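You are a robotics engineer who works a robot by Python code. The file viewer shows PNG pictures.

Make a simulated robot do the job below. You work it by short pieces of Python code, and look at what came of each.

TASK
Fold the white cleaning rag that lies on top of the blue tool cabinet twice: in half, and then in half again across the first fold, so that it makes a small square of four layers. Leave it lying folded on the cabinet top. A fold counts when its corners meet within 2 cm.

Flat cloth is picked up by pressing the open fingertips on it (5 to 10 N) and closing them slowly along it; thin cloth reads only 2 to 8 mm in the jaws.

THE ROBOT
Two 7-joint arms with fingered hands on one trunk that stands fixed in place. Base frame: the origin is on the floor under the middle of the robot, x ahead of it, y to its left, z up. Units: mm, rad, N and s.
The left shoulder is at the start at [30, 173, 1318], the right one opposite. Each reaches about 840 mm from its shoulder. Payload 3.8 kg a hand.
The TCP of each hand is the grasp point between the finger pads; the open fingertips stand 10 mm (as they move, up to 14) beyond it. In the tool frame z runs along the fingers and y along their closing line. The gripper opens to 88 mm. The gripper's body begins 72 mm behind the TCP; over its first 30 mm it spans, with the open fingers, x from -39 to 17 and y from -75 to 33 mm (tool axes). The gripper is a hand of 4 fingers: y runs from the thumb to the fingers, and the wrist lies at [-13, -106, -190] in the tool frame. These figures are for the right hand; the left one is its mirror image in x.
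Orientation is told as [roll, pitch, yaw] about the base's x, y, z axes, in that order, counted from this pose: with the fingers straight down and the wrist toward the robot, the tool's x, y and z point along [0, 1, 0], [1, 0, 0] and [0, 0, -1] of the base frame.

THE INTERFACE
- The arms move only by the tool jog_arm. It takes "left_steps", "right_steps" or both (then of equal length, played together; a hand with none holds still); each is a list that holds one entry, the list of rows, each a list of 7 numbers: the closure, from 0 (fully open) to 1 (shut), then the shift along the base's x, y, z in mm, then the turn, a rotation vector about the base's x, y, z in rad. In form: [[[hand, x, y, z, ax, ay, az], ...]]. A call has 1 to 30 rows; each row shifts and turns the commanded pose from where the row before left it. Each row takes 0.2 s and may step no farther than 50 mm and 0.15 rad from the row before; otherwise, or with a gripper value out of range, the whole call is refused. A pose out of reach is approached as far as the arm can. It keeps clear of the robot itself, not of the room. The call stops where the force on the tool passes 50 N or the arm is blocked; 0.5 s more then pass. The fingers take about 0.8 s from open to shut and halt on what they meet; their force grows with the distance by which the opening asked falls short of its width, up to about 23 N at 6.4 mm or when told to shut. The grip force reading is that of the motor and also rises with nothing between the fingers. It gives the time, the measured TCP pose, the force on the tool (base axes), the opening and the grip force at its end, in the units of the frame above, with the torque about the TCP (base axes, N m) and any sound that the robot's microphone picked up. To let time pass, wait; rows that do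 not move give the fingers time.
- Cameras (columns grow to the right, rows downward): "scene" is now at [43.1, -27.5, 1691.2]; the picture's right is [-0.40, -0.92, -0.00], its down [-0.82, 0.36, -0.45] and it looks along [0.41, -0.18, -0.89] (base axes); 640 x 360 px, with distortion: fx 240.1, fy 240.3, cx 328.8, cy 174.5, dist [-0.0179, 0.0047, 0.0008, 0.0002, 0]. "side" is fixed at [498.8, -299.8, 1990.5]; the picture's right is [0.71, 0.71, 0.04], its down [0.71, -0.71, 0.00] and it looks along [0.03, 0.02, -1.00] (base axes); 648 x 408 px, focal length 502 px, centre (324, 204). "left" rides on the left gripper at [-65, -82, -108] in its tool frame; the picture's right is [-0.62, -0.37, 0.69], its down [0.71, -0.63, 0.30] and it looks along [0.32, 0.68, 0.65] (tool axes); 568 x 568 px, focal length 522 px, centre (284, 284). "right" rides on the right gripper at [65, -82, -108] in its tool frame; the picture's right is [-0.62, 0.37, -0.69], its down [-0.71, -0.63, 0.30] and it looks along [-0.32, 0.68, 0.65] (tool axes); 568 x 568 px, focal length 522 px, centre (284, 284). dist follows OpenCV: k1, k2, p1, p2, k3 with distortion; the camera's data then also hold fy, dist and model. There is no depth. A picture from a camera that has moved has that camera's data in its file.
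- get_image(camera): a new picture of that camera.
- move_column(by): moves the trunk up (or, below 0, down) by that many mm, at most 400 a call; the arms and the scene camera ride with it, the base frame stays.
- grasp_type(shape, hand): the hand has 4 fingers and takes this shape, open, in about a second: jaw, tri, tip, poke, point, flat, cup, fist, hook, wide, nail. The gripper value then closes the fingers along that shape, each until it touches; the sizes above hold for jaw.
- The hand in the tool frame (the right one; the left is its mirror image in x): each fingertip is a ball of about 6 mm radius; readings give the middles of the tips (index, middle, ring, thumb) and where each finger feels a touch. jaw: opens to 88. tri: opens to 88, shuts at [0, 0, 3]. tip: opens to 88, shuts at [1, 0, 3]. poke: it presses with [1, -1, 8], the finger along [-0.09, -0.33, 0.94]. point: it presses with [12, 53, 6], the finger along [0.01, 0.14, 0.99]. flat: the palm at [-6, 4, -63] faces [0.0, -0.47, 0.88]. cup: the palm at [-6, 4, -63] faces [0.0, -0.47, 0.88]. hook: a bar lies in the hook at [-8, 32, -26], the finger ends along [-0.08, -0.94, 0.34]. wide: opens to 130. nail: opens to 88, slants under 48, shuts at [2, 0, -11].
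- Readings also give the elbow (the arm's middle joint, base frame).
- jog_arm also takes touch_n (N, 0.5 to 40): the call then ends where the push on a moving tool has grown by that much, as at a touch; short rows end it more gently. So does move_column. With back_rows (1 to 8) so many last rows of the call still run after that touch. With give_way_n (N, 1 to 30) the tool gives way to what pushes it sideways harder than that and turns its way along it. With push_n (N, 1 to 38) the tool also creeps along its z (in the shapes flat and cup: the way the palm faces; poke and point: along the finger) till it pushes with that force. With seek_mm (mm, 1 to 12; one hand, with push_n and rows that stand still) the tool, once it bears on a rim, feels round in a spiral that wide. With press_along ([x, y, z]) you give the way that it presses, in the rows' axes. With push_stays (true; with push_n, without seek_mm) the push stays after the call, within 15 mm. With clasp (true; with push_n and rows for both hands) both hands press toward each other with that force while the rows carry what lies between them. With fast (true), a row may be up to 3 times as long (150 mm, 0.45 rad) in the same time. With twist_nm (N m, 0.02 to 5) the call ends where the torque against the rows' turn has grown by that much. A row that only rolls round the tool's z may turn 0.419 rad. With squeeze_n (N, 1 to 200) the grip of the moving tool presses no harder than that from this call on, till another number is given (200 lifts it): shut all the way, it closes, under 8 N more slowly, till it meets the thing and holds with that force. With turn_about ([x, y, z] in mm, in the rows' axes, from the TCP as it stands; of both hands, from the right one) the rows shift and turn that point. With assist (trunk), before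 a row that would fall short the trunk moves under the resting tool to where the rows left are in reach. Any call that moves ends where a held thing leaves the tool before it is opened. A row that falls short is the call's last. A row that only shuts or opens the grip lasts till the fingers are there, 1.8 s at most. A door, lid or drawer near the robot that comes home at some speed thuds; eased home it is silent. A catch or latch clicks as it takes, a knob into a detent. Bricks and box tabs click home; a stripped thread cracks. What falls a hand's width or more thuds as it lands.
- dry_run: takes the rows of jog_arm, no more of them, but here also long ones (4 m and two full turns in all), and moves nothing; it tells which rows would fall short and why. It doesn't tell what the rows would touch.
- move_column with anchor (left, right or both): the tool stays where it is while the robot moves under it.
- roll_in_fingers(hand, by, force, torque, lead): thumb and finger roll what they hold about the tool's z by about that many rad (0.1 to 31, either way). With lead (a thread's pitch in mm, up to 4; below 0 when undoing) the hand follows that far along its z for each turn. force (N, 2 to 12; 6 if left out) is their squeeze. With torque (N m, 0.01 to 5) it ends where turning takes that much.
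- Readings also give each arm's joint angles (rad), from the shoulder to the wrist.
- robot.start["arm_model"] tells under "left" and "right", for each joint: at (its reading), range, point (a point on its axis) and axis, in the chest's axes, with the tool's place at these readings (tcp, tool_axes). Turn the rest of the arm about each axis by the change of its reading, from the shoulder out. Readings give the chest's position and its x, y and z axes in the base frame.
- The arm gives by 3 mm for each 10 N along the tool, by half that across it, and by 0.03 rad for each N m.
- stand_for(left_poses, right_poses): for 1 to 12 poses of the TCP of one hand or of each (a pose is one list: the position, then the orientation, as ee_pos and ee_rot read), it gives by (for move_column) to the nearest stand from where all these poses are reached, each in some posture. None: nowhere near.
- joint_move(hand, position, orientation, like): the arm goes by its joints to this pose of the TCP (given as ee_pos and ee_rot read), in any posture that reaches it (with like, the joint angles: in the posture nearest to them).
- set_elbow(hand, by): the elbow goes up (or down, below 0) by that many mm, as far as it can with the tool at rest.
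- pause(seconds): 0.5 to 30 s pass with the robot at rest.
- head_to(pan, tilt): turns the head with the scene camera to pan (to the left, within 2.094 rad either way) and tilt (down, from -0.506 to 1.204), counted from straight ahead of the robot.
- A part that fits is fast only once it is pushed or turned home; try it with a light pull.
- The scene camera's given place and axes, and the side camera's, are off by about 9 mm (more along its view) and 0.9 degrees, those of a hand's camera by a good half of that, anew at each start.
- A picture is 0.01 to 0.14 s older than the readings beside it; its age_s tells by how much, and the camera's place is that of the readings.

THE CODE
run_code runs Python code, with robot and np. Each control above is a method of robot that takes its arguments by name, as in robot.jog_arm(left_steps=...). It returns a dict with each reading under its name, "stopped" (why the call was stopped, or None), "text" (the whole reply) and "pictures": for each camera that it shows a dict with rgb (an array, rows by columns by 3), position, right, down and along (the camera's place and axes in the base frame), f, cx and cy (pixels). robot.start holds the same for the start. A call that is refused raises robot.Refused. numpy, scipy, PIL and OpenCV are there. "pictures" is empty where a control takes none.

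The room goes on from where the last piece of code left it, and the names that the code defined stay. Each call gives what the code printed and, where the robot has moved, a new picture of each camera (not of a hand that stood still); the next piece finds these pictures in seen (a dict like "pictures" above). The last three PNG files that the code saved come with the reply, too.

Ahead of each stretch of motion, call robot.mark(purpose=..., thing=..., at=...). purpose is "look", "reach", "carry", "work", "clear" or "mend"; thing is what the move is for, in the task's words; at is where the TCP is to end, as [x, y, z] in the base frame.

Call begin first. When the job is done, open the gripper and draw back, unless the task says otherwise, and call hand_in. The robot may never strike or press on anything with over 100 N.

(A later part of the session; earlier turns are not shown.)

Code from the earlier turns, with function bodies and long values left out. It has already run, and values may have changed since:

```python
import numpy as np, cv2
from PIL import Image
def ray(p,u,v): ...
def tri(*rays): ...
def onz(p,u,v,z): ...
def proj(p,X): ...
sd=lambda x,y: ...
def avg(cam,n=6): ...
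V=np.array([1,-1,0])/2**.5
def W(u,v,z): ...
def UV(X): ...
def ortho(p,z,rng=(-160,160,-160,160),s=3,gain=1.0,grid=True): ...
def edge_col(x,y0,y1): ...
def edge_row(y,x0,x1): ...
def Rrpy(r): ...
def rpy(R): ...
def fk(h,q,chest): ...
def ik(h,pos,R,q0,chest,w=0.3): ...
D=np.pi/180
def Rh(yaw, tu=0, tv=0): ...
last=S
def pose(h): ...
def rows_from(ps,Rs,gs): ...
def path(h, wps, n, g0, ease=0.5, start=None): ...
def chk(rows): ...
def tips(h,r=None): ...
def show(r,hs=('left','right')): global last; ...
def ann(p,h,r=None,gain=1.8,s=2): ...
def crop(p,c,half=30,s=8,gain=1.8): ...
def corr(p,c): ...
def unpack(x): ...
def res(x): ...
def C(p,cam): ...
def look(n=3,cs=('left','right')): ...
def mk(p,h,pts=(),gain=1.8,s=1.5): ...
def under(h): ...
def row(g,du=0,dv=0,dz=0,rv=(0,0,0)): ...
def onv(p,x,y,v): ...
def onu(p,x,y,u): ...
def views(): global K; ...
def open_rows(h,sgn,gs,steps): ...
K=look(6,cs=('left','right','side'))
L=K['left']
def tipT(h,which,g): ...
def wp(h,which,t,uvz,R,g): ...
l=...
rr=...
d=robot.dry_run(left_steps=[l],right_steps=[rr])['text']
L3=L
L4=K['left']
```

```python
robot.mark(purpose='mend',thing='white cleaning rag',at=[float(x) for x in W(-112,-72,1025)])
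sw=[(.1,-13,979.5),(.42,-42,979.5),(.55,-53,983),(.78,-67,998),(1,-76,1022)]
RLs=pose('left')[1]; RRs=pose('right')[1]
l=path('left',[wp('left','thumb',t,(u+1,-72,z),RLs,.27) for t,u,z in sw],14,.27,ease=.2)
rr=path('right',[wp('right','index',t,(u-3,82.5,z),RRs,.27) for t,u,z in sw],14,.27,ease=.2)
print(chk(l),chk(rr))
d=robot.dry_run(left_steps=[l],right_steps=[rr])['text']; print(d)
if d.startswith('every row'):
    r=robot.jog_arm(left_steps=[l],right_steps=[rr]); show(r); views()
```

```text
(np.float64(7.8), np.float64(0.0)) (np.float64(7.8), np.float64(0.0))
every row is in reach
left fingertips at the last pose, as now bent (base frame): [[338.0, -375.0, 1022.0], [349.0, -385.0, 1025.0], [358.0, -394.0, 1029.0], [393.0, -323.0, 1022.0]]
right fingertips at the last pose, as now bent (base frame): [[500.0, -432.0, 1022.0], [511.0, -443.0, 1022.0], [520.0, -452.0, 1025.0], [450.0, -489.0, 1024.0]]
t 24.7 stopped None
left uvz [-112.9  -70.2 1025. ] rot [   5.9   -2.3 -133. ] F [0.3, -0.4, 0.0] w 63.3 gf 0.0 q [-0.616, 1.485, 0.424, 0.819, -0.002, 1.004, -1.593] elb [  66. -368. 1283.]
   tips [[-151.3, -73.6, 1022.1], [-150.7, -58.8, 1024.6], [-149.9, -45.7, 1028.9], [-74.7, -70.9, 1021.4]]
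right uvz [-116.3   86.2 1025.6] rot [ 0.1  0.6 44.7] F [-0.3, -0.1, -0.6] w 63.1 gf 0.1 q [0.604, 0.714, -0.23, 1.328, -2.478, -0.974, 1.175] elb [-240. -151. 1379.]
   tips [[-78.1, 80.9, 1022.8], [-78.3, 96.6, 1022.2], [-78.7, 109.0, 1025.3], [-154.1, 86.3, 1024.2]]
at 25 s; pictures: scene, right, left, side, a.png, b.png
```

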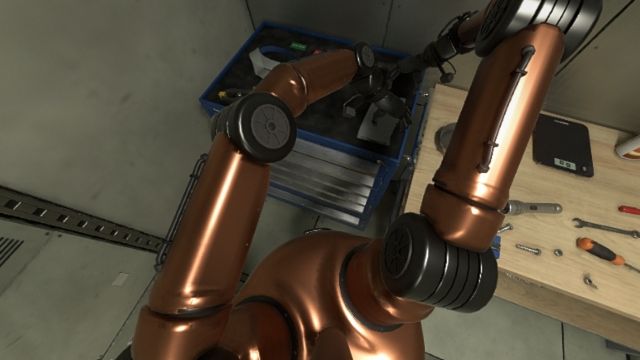

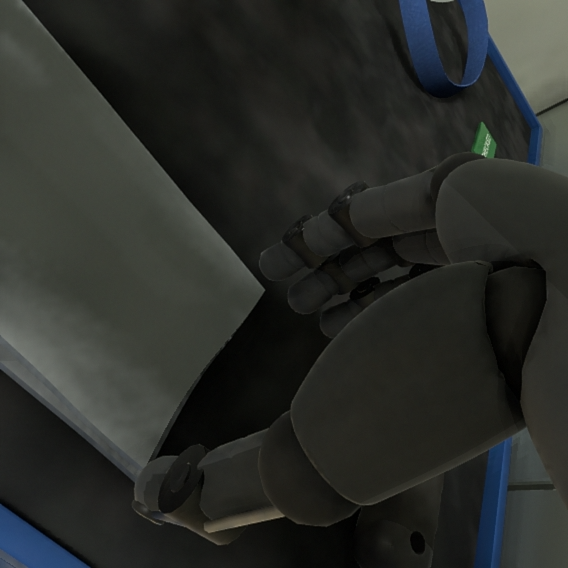

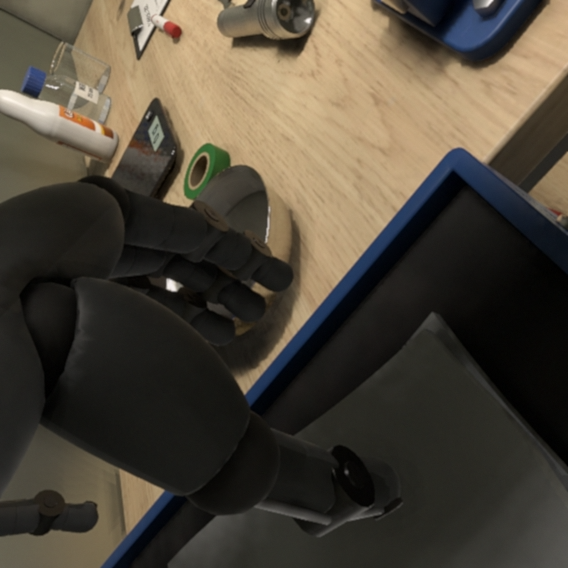

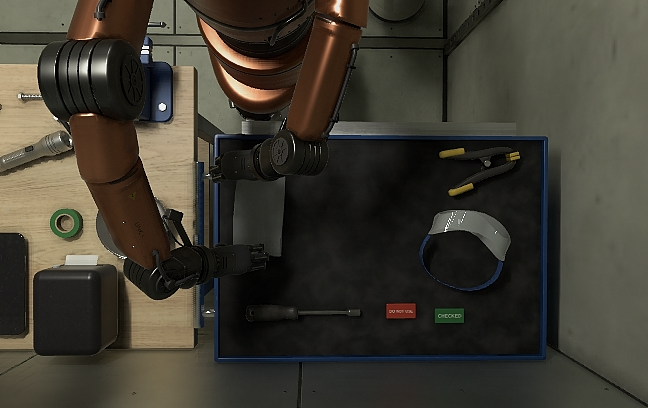

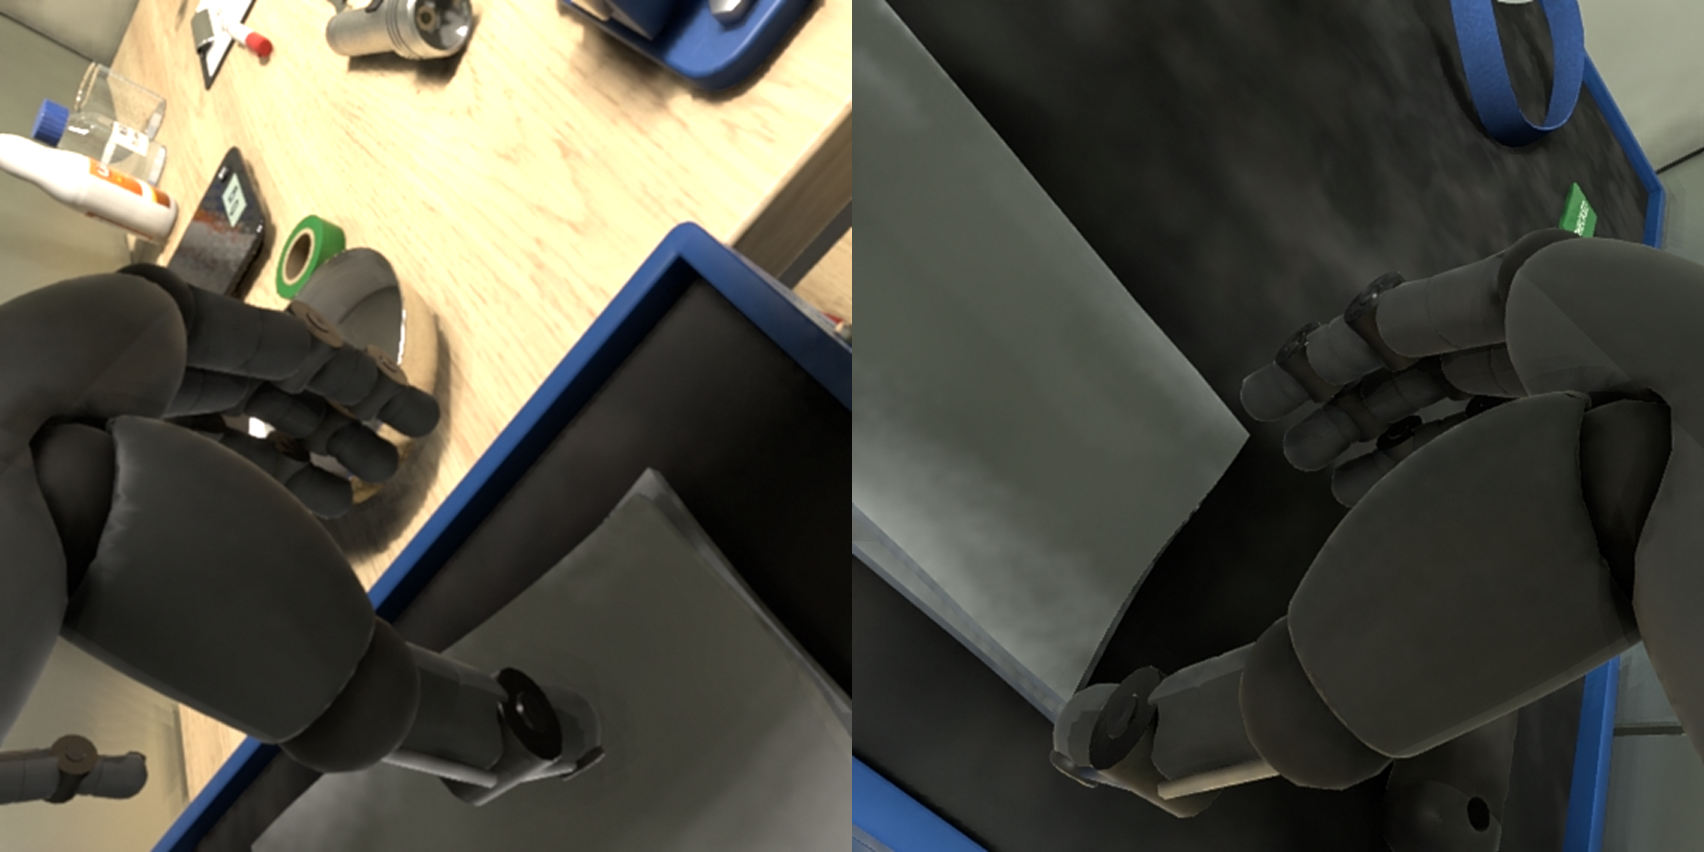

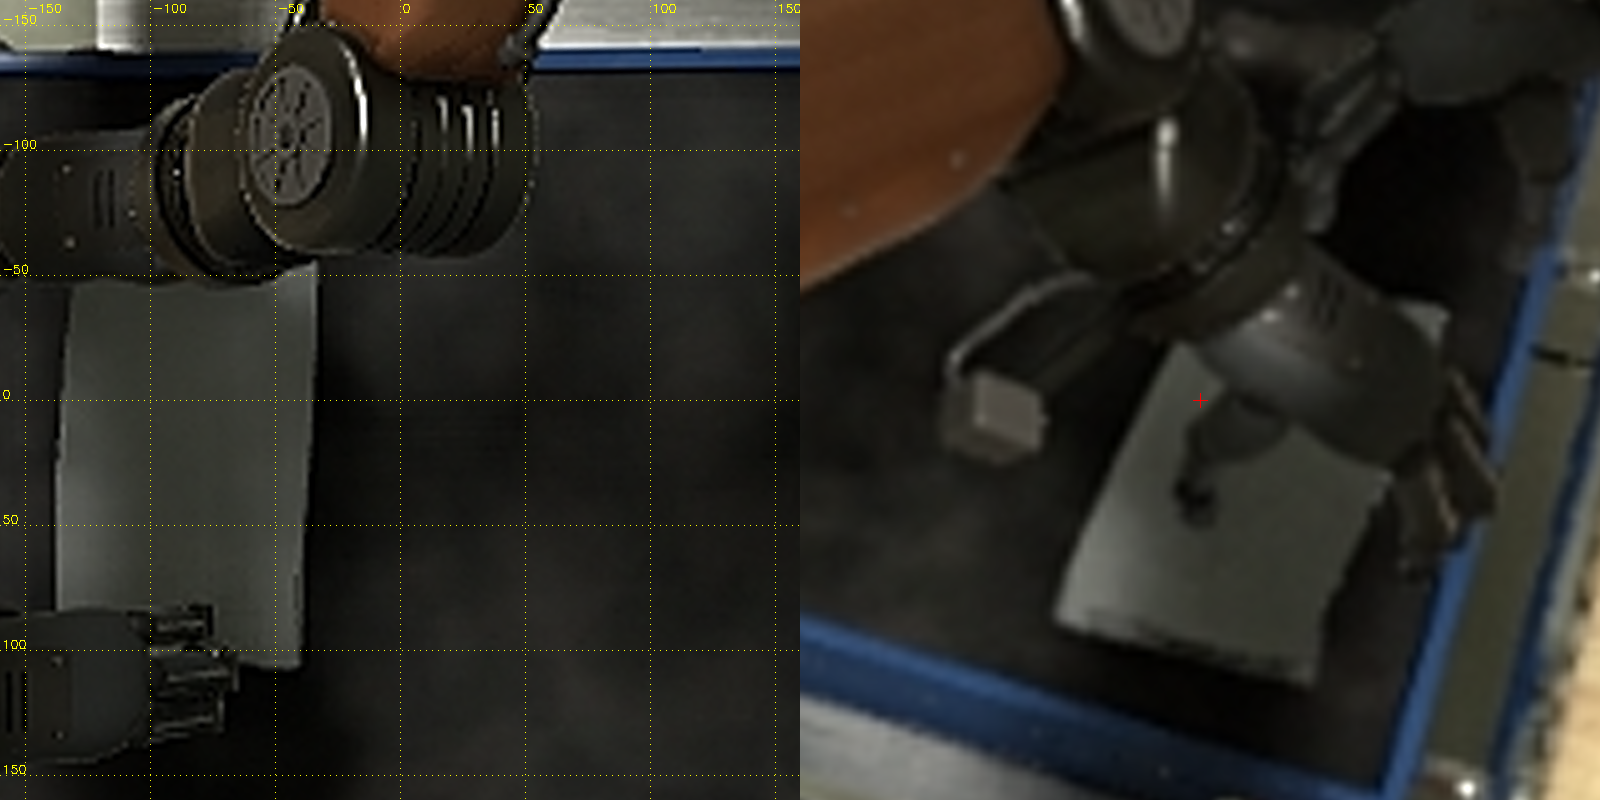

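```python
K=look(6,cs=('left','right','side')); K['scene']=avg('scene',6)
rg=(-170,0,-130,140)
Image.fromarray(np.hstack([ortho(K['left'],969,rng=rg,s=3,gain=3),ortho(K['right'],969,rng=rg,s=3,gain=2.2),ortho(K['side'],969,rng=rg,s=3,gain=2.2)])).save('a.png')
Image.fromarray(np.hstack([crop(K['left'],(480,400),100,4,3.2),crop(K['right'],(150,420),100,4,2.2)])).save('b.png')
ch=np.array(last['chest position'])
for nm,uvz,o in [('pinch',(-83,-68,978),(-45,0,0)),('mid',(-85,0,1025),(-45,0,20)),('end',(-87,70,990),(-45,0,45)),('out',(-87,130,1040),(-45,0,40))]:
    q,e=ik('right',W(*uvz),Rh(*o),last['right_joint angles'],ch); p,R,pts=fk('right',q,ch)
    print(nm,round(e,1),q.round(2),'elb',UV(pts[3]).round(0),'wr',UV(pts[5]).round(0))
def vcam(h,pos,R):
    p0,R0_=pose(h); p=K[h]; T=R@R0_.T; q=dict(p)
    q['position']=pos+T@(p['position']-p0)
    for k in ('right','down','along'): q[k]=T@p[k]
    return q
for uvz,o in [((90,-90,1060),(-133,0,-6)),((90,-90,1060),(-110,0,0)),((100,-70,1050),(-120,0,-6)),((120,-100,1060),(-100,0,0)),((60,-20,1050),(-133,0,-20))]:
    c=vcam('left',W(*uvz),Rh(*o)); print(uvz,o,[proj(c,W(*x)).round(0).tolist() for x in [(-35,-95,968),(-37,8,968),(-40,108,968),(-135,108,968),(-133,-90,968)]])
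```

```text
pinch 0.0 [ 0.38  0.51  0.03  2.39 -2.33  0.75  2.59] elb [-213. -201. 1442.] wr [ -96. -174. 1168.]
mid 0.0 [-0.43  0.89 -1.26  1.89 -2.17 -0.53  2.67] elb [ -48. -263. 1427.] wr [ -98.  -35. 1240.]
end 0.0 [ 0.09  1.21 -1.19  1.   -2.3  -1.32  2.98] elb [ -79. -155. 1291.] wr [-100.  129. 1199.]
out 8.0 [ 0.22  1.43 -1.95  0.67 -1.57 -1.66  2.98] elb [ -95. -138. 1235.] wr [-103.  161. 1254.]
(90, -90, 1060) (-133, 0, -6) [[344.0, 210.0], [245.0, 334.0], [171.0, 425.0], [149.0, 330.0], [279.0, 134.0]]
(90, -90, 1060) (-110, 0, 0) [[406.0, 167.0], [266.0, 248.0], [172.0, 301.0], [176.0, 199.0], [370.0, 47.0]]
(100, -70, 1050) (-120, 0, -6) [[395.0, 130.0], [271.0, 248.0], [187.0, 327.0], [177.0, 230.0], [338.0, 36.0]]
(120, -100, 1060) (-100, 0, 0) [[424.0, 108.0], [282.0, 176.0], [191.0, 219.0], [204.0, 120.0], [409.0, -20.0]]
(60, -20, 1050) (-133, 0, -20) [[454.0, 60.0], [345.0, 255.0], [276.0, 376.0], [234.0, 278.0], [346.0, 2.0]]
at 25 s; pictures: a.png, b.png
```

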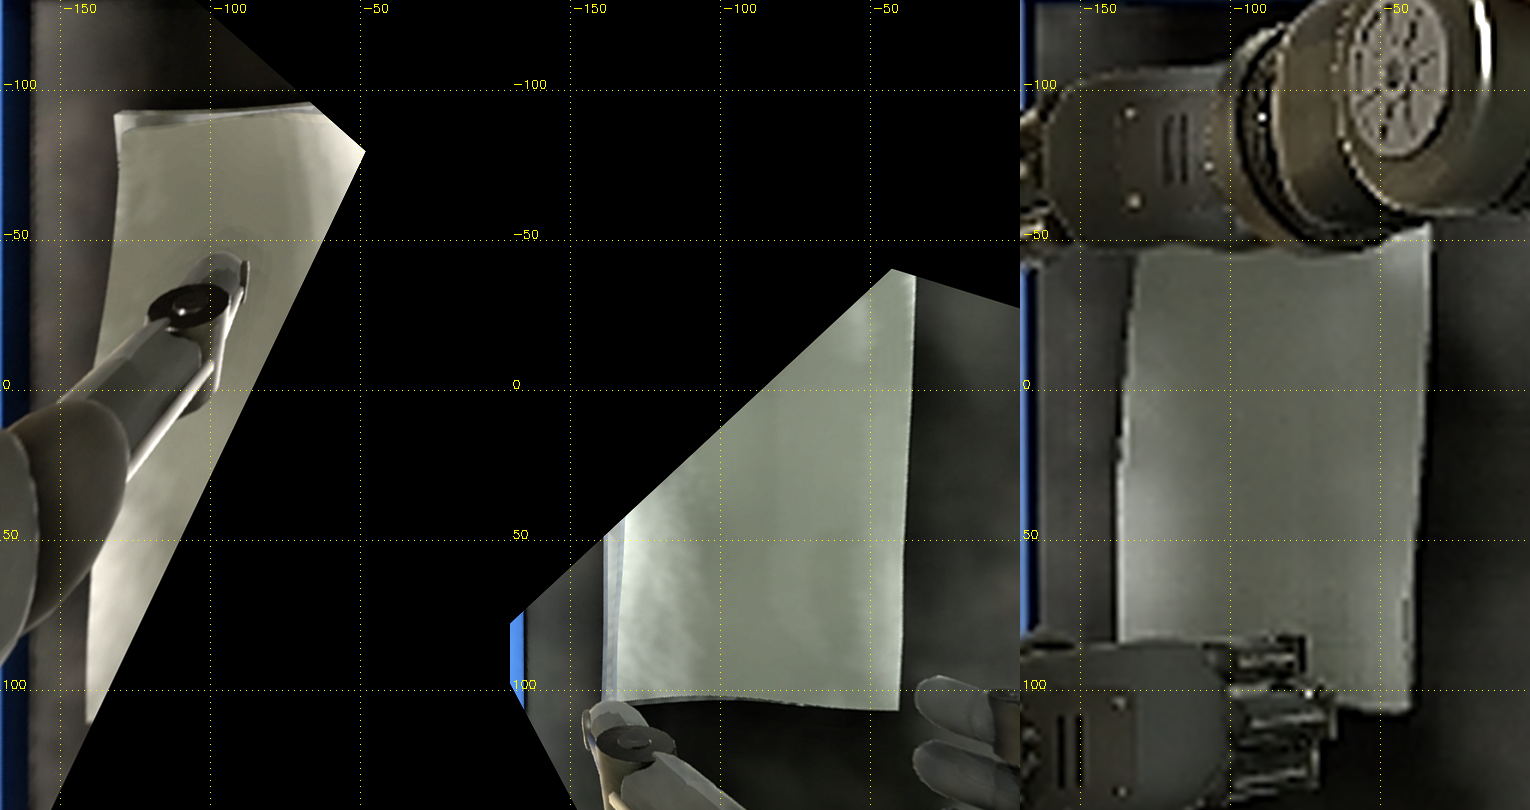

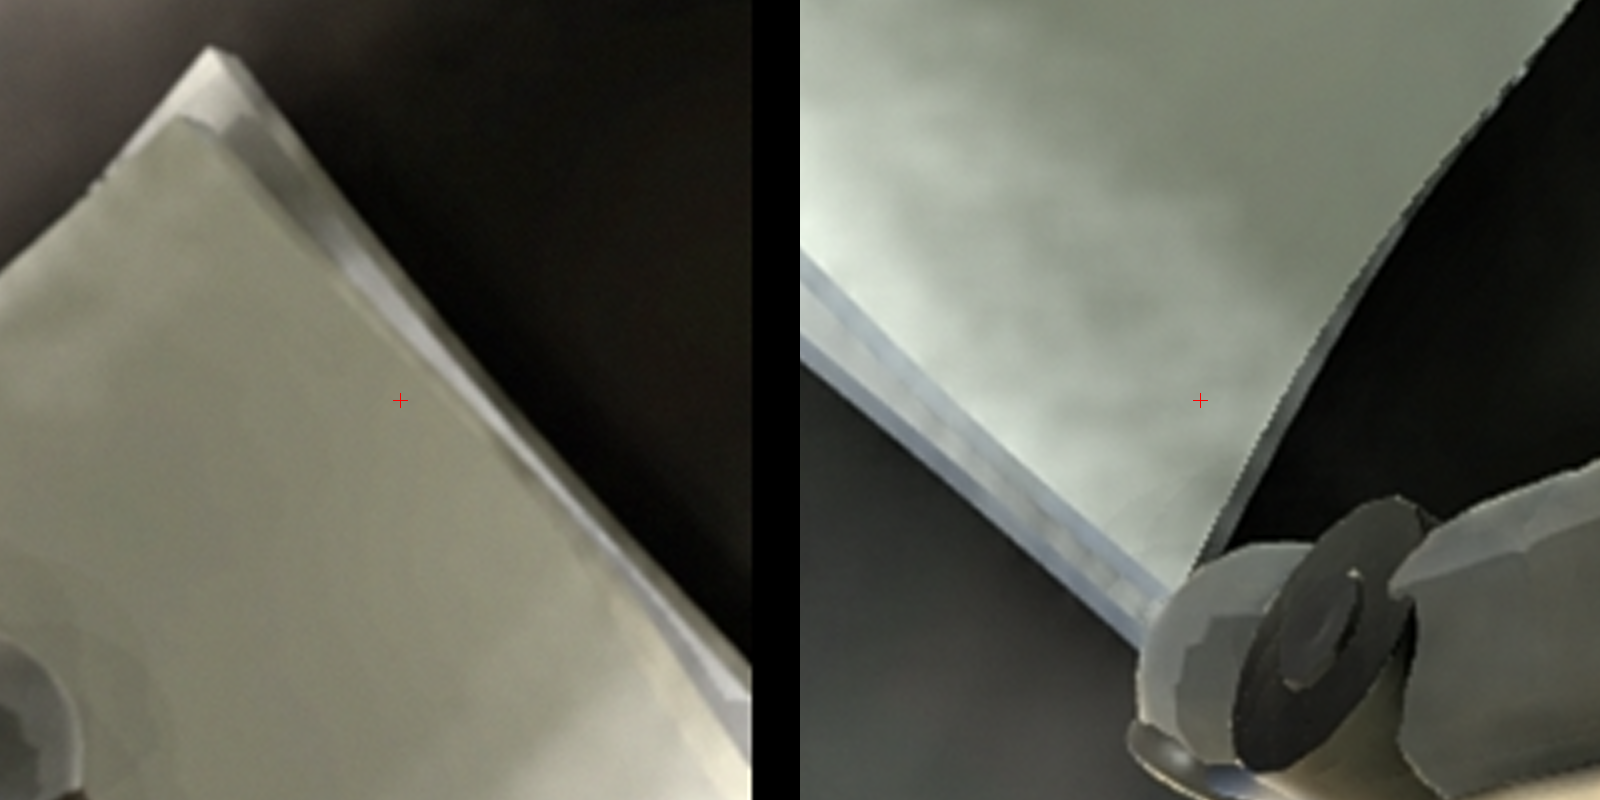

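```python
def seq(h,ws,start=None):
    p0,R0_=start or pose(h)
    return rows_from([p0]+[W(*w[0]) for w in ws],[R0_]+[Rh(*w[1]) for w in ws],[0]+[w[2] for w in ws])
Lp=[((20,-90,1060),(-120,0,-6),.27),((120,-120,1070),(-100,0,0),.27)]
F=[((-100,20,1040),(0,0,0),.4),((-82,-66,1000),(-47,0,0),.47),((-82,-66,978),(-47,0,0),.47),((-83,-45,978),(-47,0,0),1),((-84,-15,1020),(-47,0,11),1),((-86,15,1023),(-47,0,25),1),((-87,45,1008),(-47,0,37),1),((-88,65,990),(-47,0,45),1),((-89,115,1010),(-47,0,35),.5),((-89,125,1060),(-47,0,25),.5)]
N=[((-100,83,1020),(0,0,0),.4),((-89,80,1000),(-47,0,0),.47),((-89,80,978),(-47,0,0),.47),((-88,60,978),(-47,0,0),1),((-87,30,1020),(-47,0,-11),1),((-86,0,1023),(-47,0,-22),1),((-85,-30,1008),(-47,0,-32),1),((-84,-50,988),(-47,0,-38),1),((-82,-90,1010),(-47,0,-25),.5),((-82,-100,1060),(-47,0,-15),.5)]
for nm,ws in (('F',F),('N',N)):
    lw=Lp+[Lp[-1]]*(len(ws)-2)
    print(nm,robot.dry_run(left_steps=[seq('left',lw)],right_steps=[seq('right',ws)])['text'])
```

```text
F every row is in reach
left fingertips at the last pose, as now bent (base frame): [[485.0, -187.0, 1066.0], [500.0, -190.0, 1067.0], [513.0, -192.0, 1070.0], [504.0, -113.0, 1068.0]]
right fingertips at the last pose, as now bent (base frame): [[549.0, -491.0, 1041.0], [539.0, -502.0, 1041.0], [530.0, -511.0, 1044.0], [499.0, -445.0, 1074.0]]
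N right hand would fall short: row 9, 10 (row 9: joint 4 at its end (1 is at the shoulder); short by 18.0 mm and 0.087 rad; the last pose is in reach with the trunk moved by 100.0 mm; with assist the robot looks for a place from which the rows are in reach)
left fingertips at the last pose, as now bent (base frame): [[485.0, -187.0, 1066.0], [500.0, -190.0, 1067.0], [513.0, -192.0, 1070.0], [504.0, -113.0, 1068.0]]
right fingertips at the last pose, as now bent (base frame): [[399.0, -331.0, 1067.0], [388.0, -341.0, 1067.0], [378.0, -349.0, 1069.0], [345.0, -280.0, 1048.0]]
at 25 s; pictures: scene, side
```

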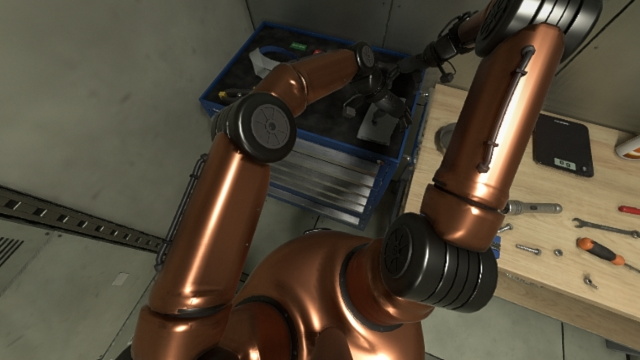

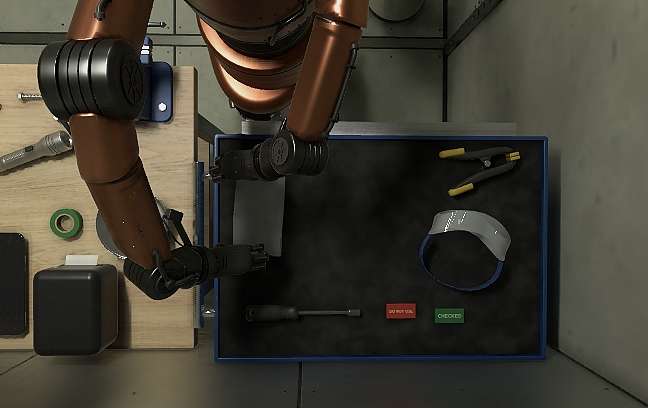

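```python
robot.mark(purpose='reach',thing='white cleaning rag',at=[float(x) for x in W(-81,-66,980)])
n=15
l=path('left',[(1,W(130,-72,1052),Rh(-98,0,-3),.27)],10,.27,ease=.5); l+=[row(.27)]*(n-len(l))
rr=path('right',[(.3,W(-108,62,1032),Rh(18),.3),(.7,W(-88,-35,1025),Rh(-22),.4),(1,W(-81,-66,996),Rh(-47),.465)],n,.27,ease=.35)
print(chk(l),chk(rr))
d=robot.dry_run(left_steps=[l],right_steps=[rr])['text']; print(d)
if d.startswith('every row'):
    r=robot.jog_arm(left_steps=[l],right_steps=[rr]); show(r); views()
    Image.fromarray(np.hstack([ortho(K['left'],969,rng=rg,s=3,gain=1.6),ortho(K['right'],969,rng=rg,s=3,gain=2.2)])).save('c.png')
```

```text
(np.float64(31.1), np.float64(0.078)) (np.float64(24.2), np.float64(0.139))
every row is in reach
left fingertips at the last pose, as now bent (base frame): [[528.0, -214.0, 1049.0], [543.0, -216.0, 1051.0], [556.0, -218.0, 1054.0], [543.0, -140.0, 1049.0]]
right fingertips at the last pose, as now bent (base frame): [[424.0, -354.0, 993.0], [413.0, -364.0, 993.0], [403.0, -373.0, 996.0], [368.0, -302.0, 994.0]]
t 29.0 stopped None
left uvz [ 131.2  -73.2 1052.2] rot [  2.3  -1.9 -97.9] F [-0.1, -0.3, 0.7] w 63.3 gf 0.1 q [-0.278, 1.229, 0.295, 0.991, 0.065, 0.867, -1.384] elb [ 187. -422. 1325.]
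   tips [[97.6, -54.2, 1049.3], [106.7, -42.3, 1050.9], [115.0, -31.8, 1054.4], [161.9, -95.8, 1048.8]]
right uvz [-79.8 -68.  996.2] rot [  0.1   0.1 -47.2] F [0.1, -0.3, -1.2] w 47.8 gf 0.0 q [-0.49, 0.714, -0.944, 2.382, 0.346, -0.384, 0.255] elb [ -76. -278. 1458.]
   tips [[-76.4, -38.1, 993.3], [-89.5, -38.1, 992.0], [-103.5, -39.0, 996.2], [-78.7, -98.7, 993.7]]
at 29 s; pictures: scene, right, left, side, a.png, b.png, c.png
```

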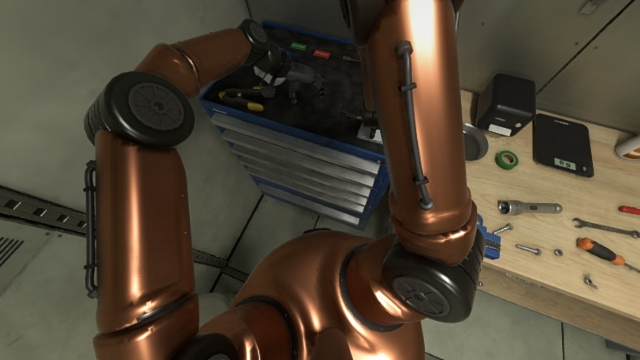

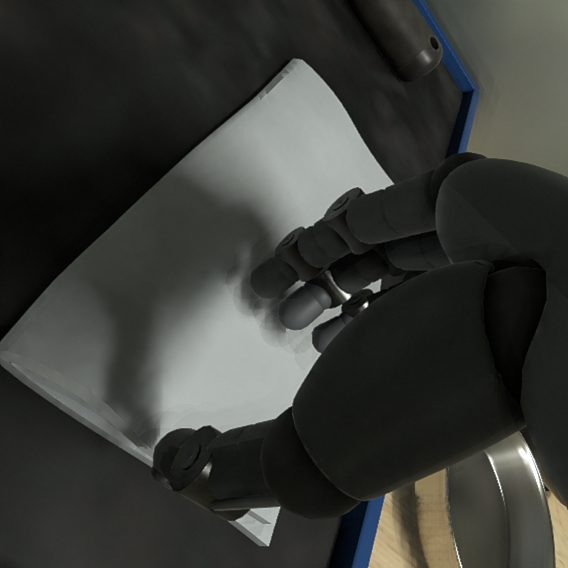

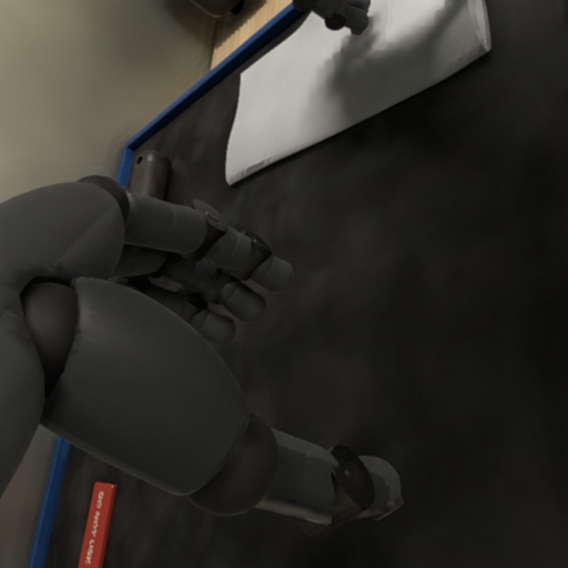

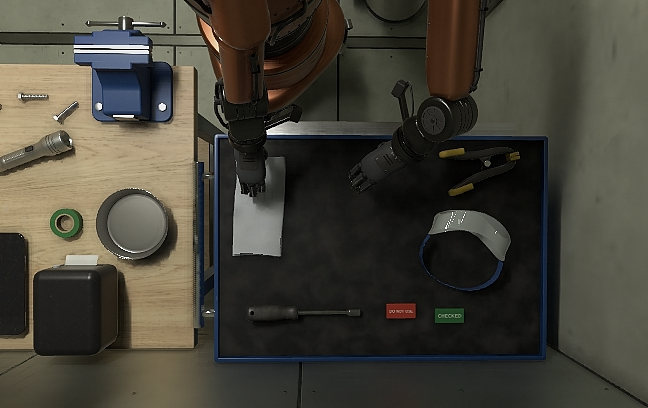

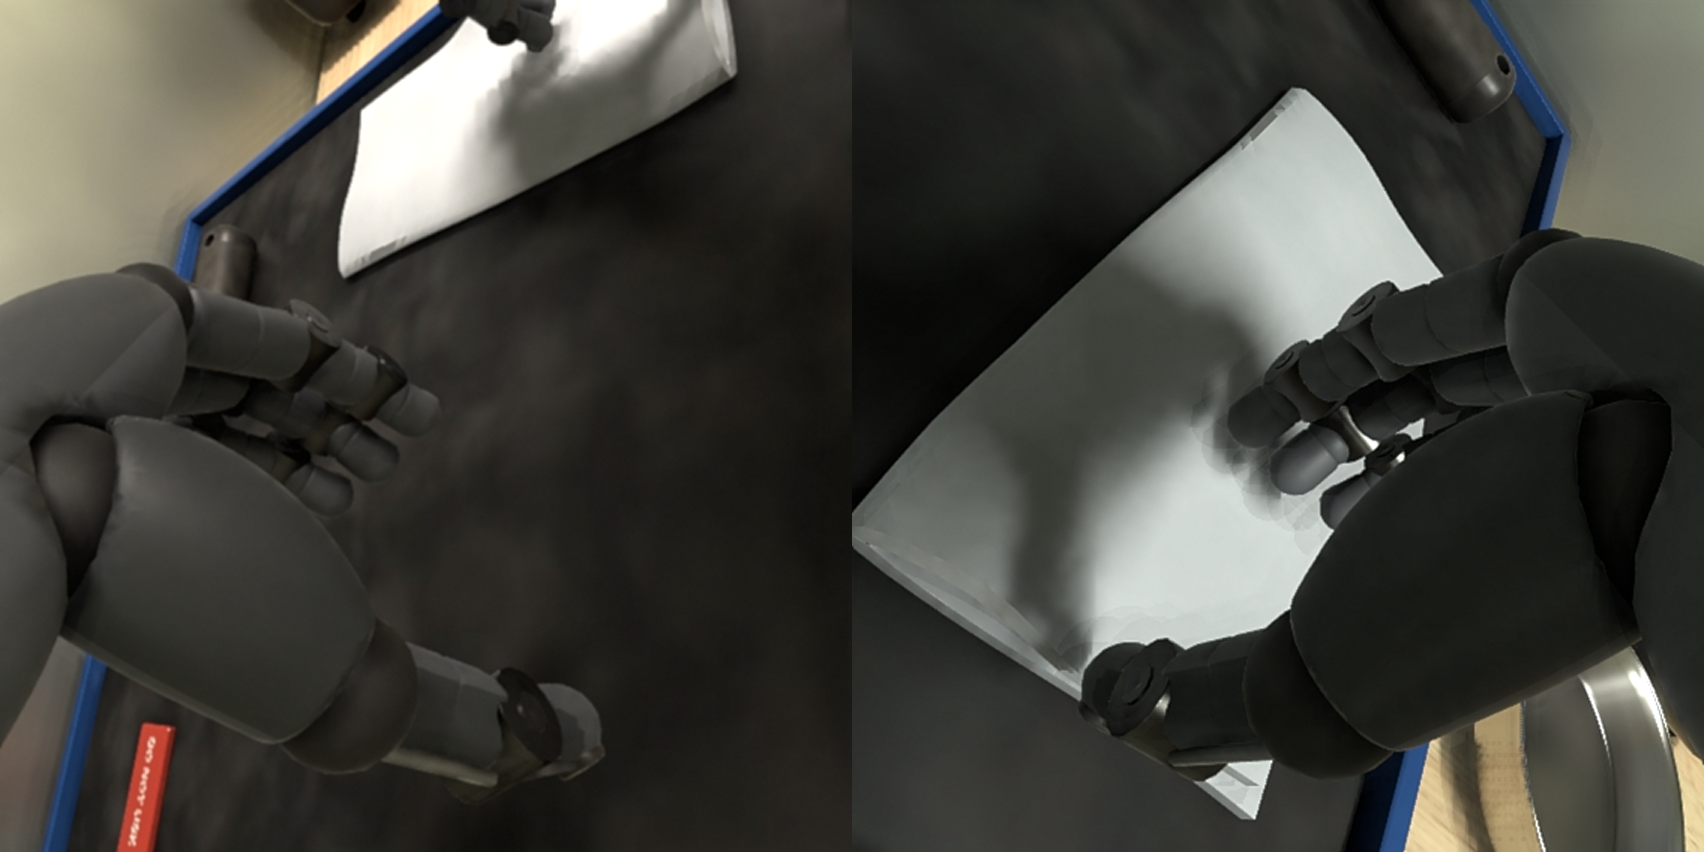

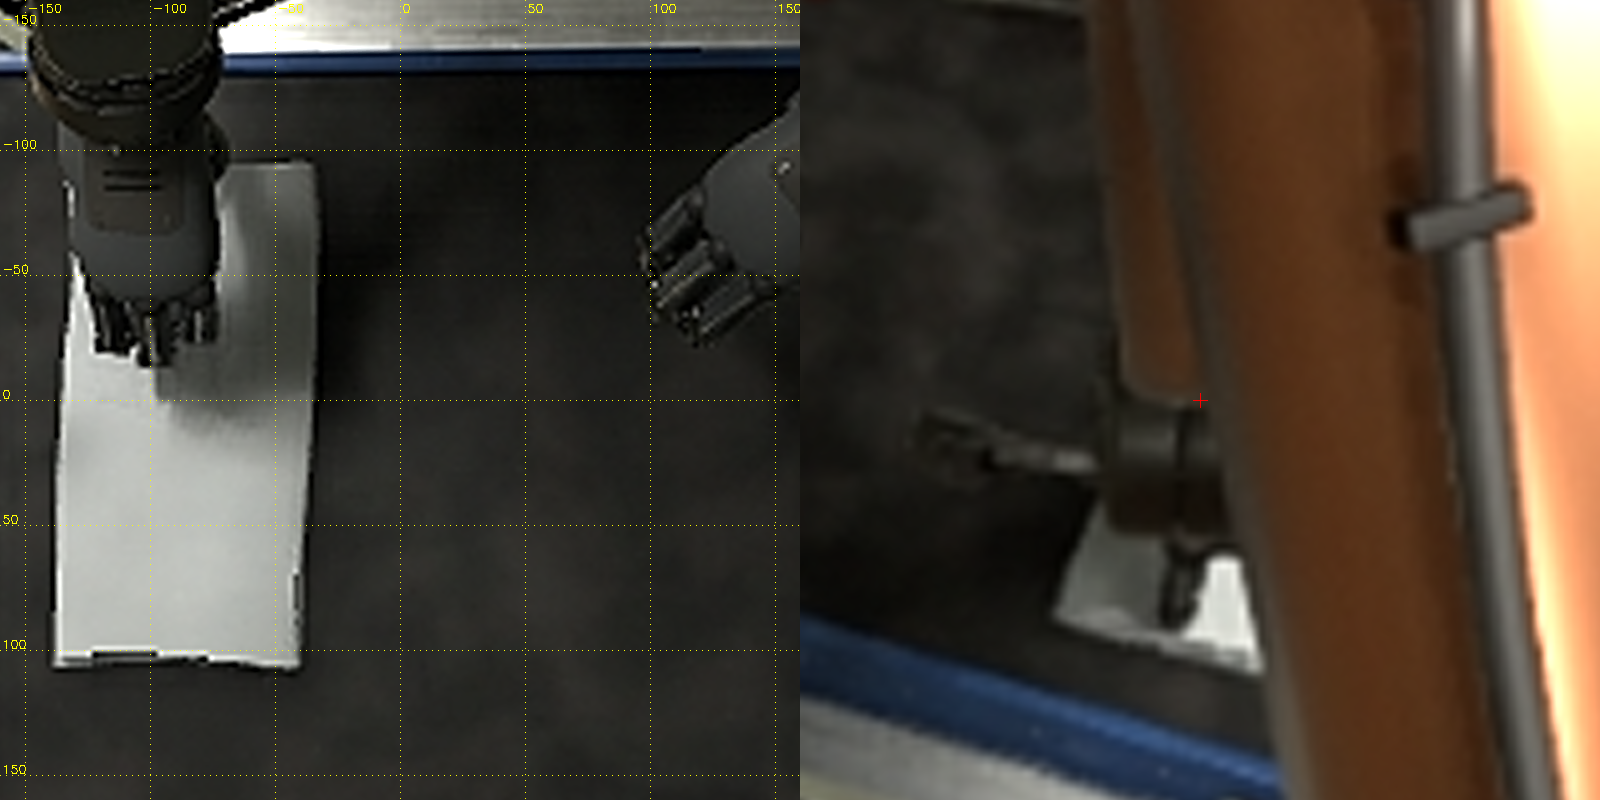

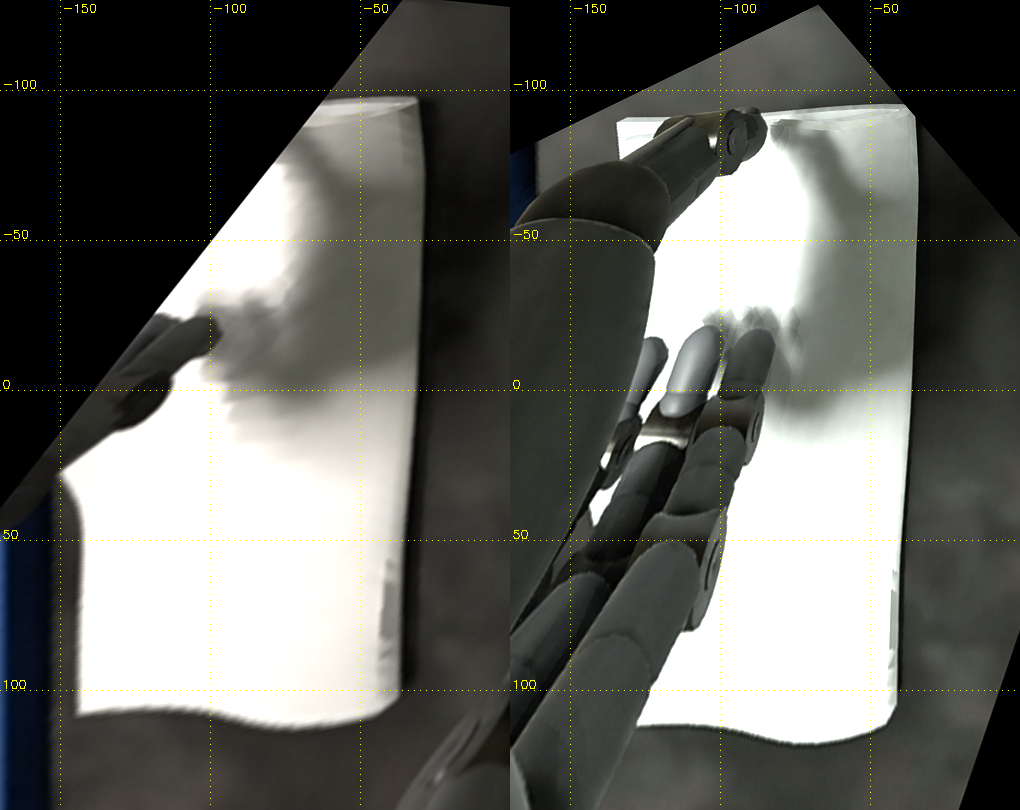

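```python
rr=path('right',[(1,W(-82.5,-67.6,981),Rh(-47,0,-3.5),.465)],3,.465,ease=.4)
r=robot.jog_arm(right_steps=[rr]); show(r,('right',))
th=UV(tips('right')[3]); dv=float(np.clip(-97.3-th[1],-2.5,2.5))
robot.mark(purpose='work',thing='white cleaning rag',at=[float(x) for x in W(-83,-47,977)])
r=robot.jog_arm(right_steps=[[row(.465,0,dv)]+[row(.465)]*3],push_n=7,press_along=[0,0,-1]); show(r,('right',))
K=look(); Image.fromarray(np.hstack([mk(K['left'],None,gain=1.3),mk(K['right'],'right',gain=1.4)])).save('a.png')
```

```text
t 30.0 stopped None
right uvz [-82.1 -67.  981.4] rot [  0.2  -3.1 -46.9] F [-0.1, 0.7, 0.7] w 47.8 gf 0.1 q [-0.433, 0.768, -0.883, 2.405, 0.335, -0.52, 0.298] elb [ -68. -272. 1447.]
   tips [[-78.6, -36.9, 980.2], [-92.1, -37.3, 980.6], [-105.7, -37.9, 983.0], [-81.2, -97.5, 977.1]]
t 31.1 stopped None
right uvz [-82.9 -65.5 978.3] rot [  0.2  -3.1 -46.9] F [-0.8, -0.1, 5.2] w 47.3 gf 0.0 q [-0.424, 0.777, -0.876, 2.403, 0.333, -0.527, 0.302] elb [ -63. -269. 1445.]
   tips [[-79.4, -35.5, 977.1], [-92.7, -36.8, 976.7], [-106.5, -36.5, 979.9], [-82.0, -94.9, 974.9]]
at 31 s; pictures: scene, right, side, a.png
```

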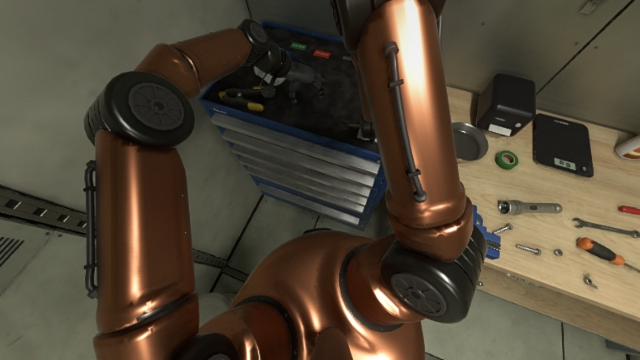

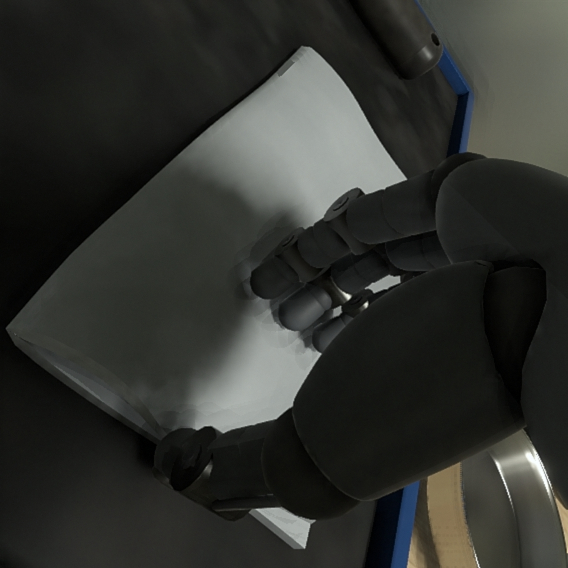

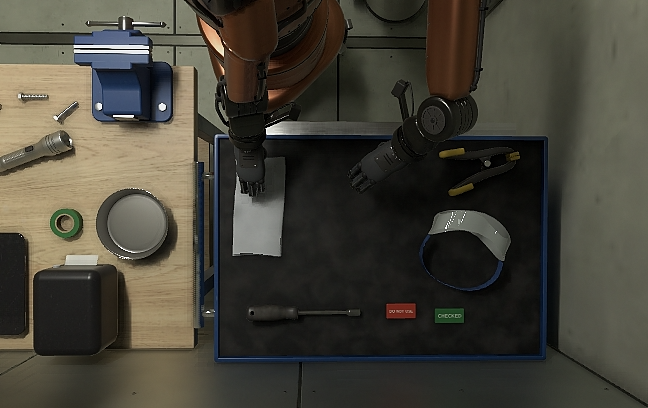

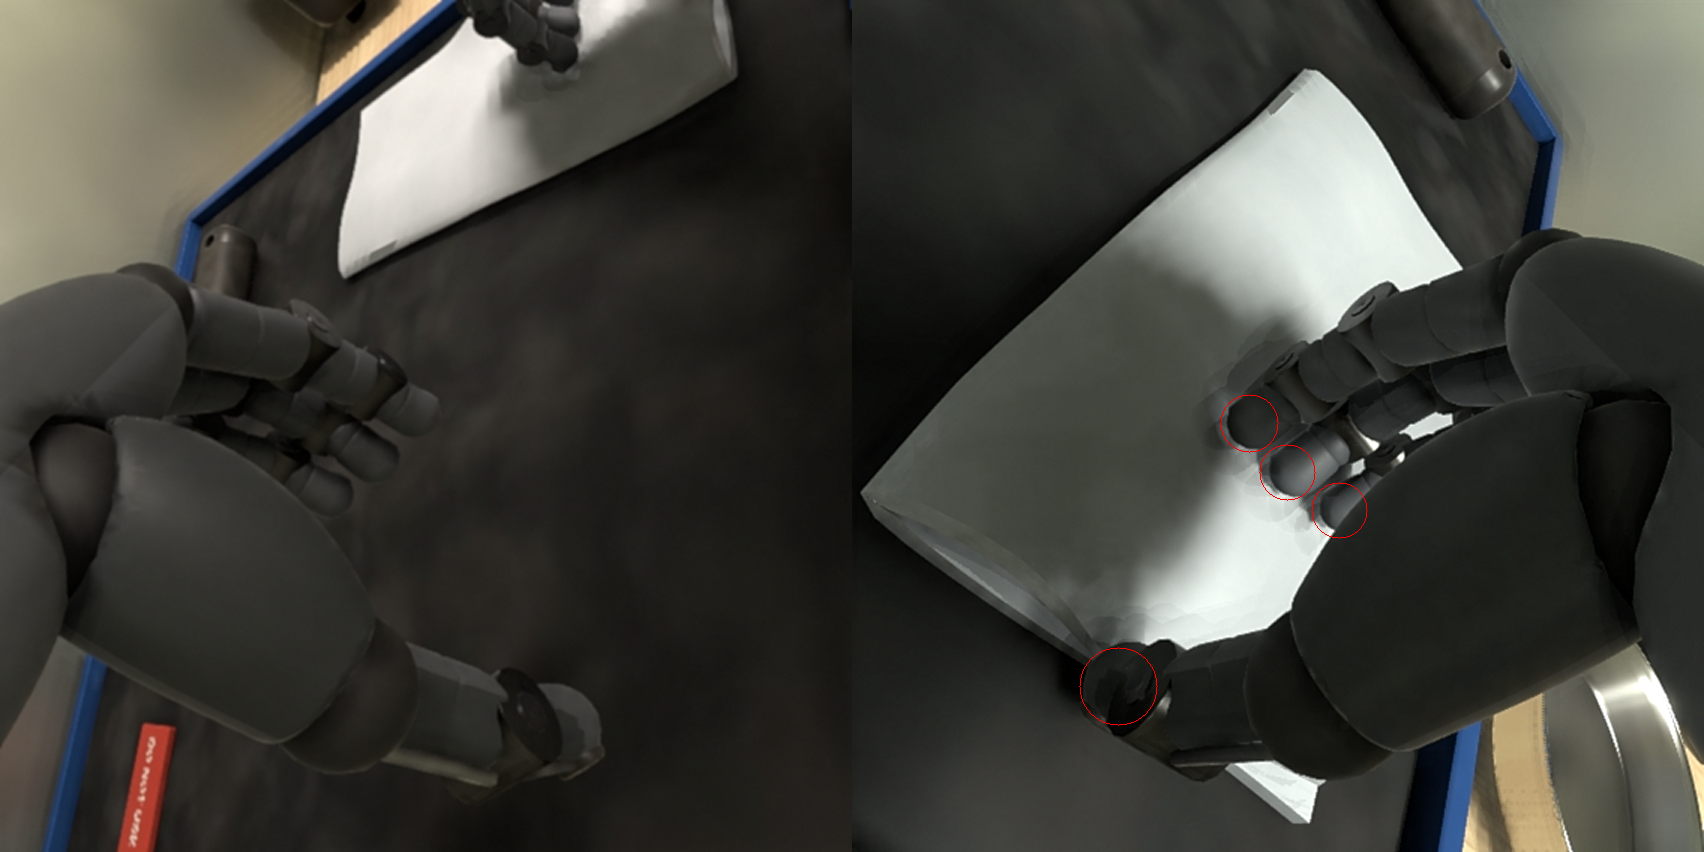

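```python
K=look(6)
Image.fromarray(crop(K['right'],(170,450),100,5,2.6)).save('a.png')
Rr=K['right']
for nm,px in [('lowedge bottom a',(100,411)),('lowedge bottom b',(150,440)),('corner low',(303,548))]:
    print(nm,UV(onz(Rr,*px,965.5)).round(1))
print(last['text'])
```

```text
lowedge bottom a [-63.4 -93.5 965.5]
lowedge bottom b [-77.9 -91.3 965.5]
corner low [-136.4  -87.3  965.5]
time: 31.1
left_ee_pos: [537.7, -175.2, 1052.4]
left_ee_rot: [0.041, -0.035, -1.71]
left_ft_force: [0.0, 0.3, -0.1]
left_mean force: [-0.06, -0.08, -0.1]
left_wrist_torque: [0.02, 0.01, -0.01]
left_grip_width: 63.3
left_grasp_force: 0.1
left_shape: jaw
left_fingertips: [[-5.2, 38.1, 4.0], [9.8, 38.1, 3.0], [23.3, 37.9, 0.0], [0.4, -38.3, 2.1]]
left_joint angles: [-0.278, 1.229, 0.295, 0.991, 0.065, 0.867, -1.384]
left_elbow: [330.8, 110.0, 1325.2]
right_ee_pos: [392.0, -332.3, 978.3]
right_ee_rot: [0.003, -0.054, -0.819]
right_ft_force: [-0.8, -0.1, 5.2]
right_mean force: [-0.86, 0.12, 3.93]
right_wrist_torque: [0.01, 0.01, -0.02]
right_grip_width: 47.3
right_grasp_force: 0.0
right_shape: jaw
right_fingertips: [[4.5, 29.8, 2.8], [-8.8, 28.9, 3.1], [-22.6, 29.9, -0.1], [0.0, -29.5, 1.8]]
right_joint angles: [-0.424, 0.777, -0.876, 2.403, 0.333, -0.527, 0.302]
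right_elbow: [262.3, -174.8, 1445.4]
right joints allow a turn about the tool's z of: [0.524, -6.283]
trunk travel left (down, up): [-225.0, 365.0]
chest position: [0.2, 0.6, 1223.1]
chest axes: [[1.0, 0.0, 0.0001], [0.0, 1.0, -0.0001], [-0.0001, 0.0001, 1.0]]
head pan, tilt: [-0.408, 1.107]
at 31 s; pictures: a.png
```

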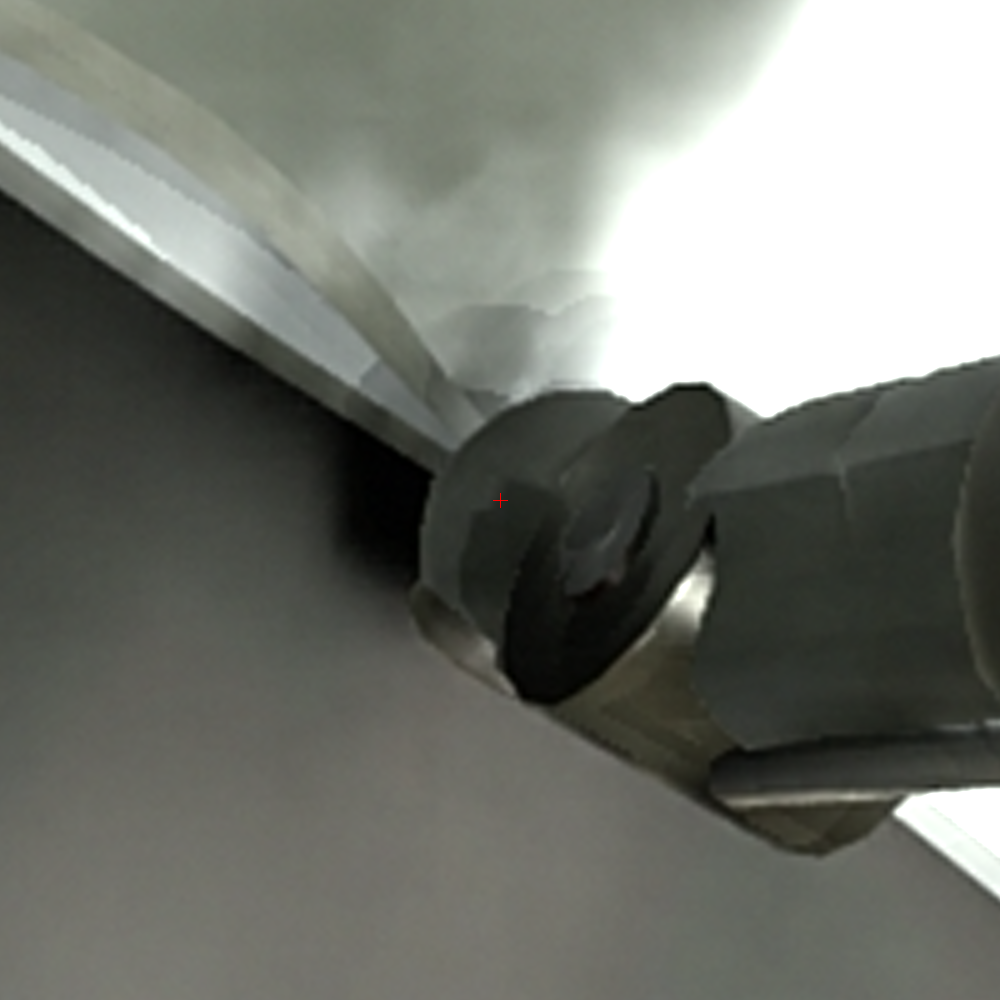

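```python
rv=np.cross([0,0,1.],V)*(-3.5*D)/2
r=robot.jog_arm(right_steps=[[row(.41,0,-2.6,0,rv),row(.41,0,0,-1.2,rv),row(.41),row(.41)]],push_n=7,press_along=[0,0,-1]); show(r,('right',)); print(r['right_wrist_torque'])
K=look(4); Image.fromarray(crop(K['right'],(170,450),100,5,2.6)).save('a.png')
```

```text
t 32.0 stopped None
right uvz [-83.4 -69.5 977.4] rot [  0.4  -6.8 -46.9] F [0.0, 0.8, 6.7] w 51.9 gf 0.1 q [-0.431, 0.813, -0.859, 2.438, 0.36, -0.639, 0.33] elb [ -53. -270. 1436.]
   tips [[-79.0, -36.6, 978.5], [-92.4, -37.2, 978.5], [-107.2, -38.0, 980.5], [-81.1, -102.0, 971.2]]
[0.17, 0.12, 0.0]
at 32 s; pictures: scene, right, side, a.png
```

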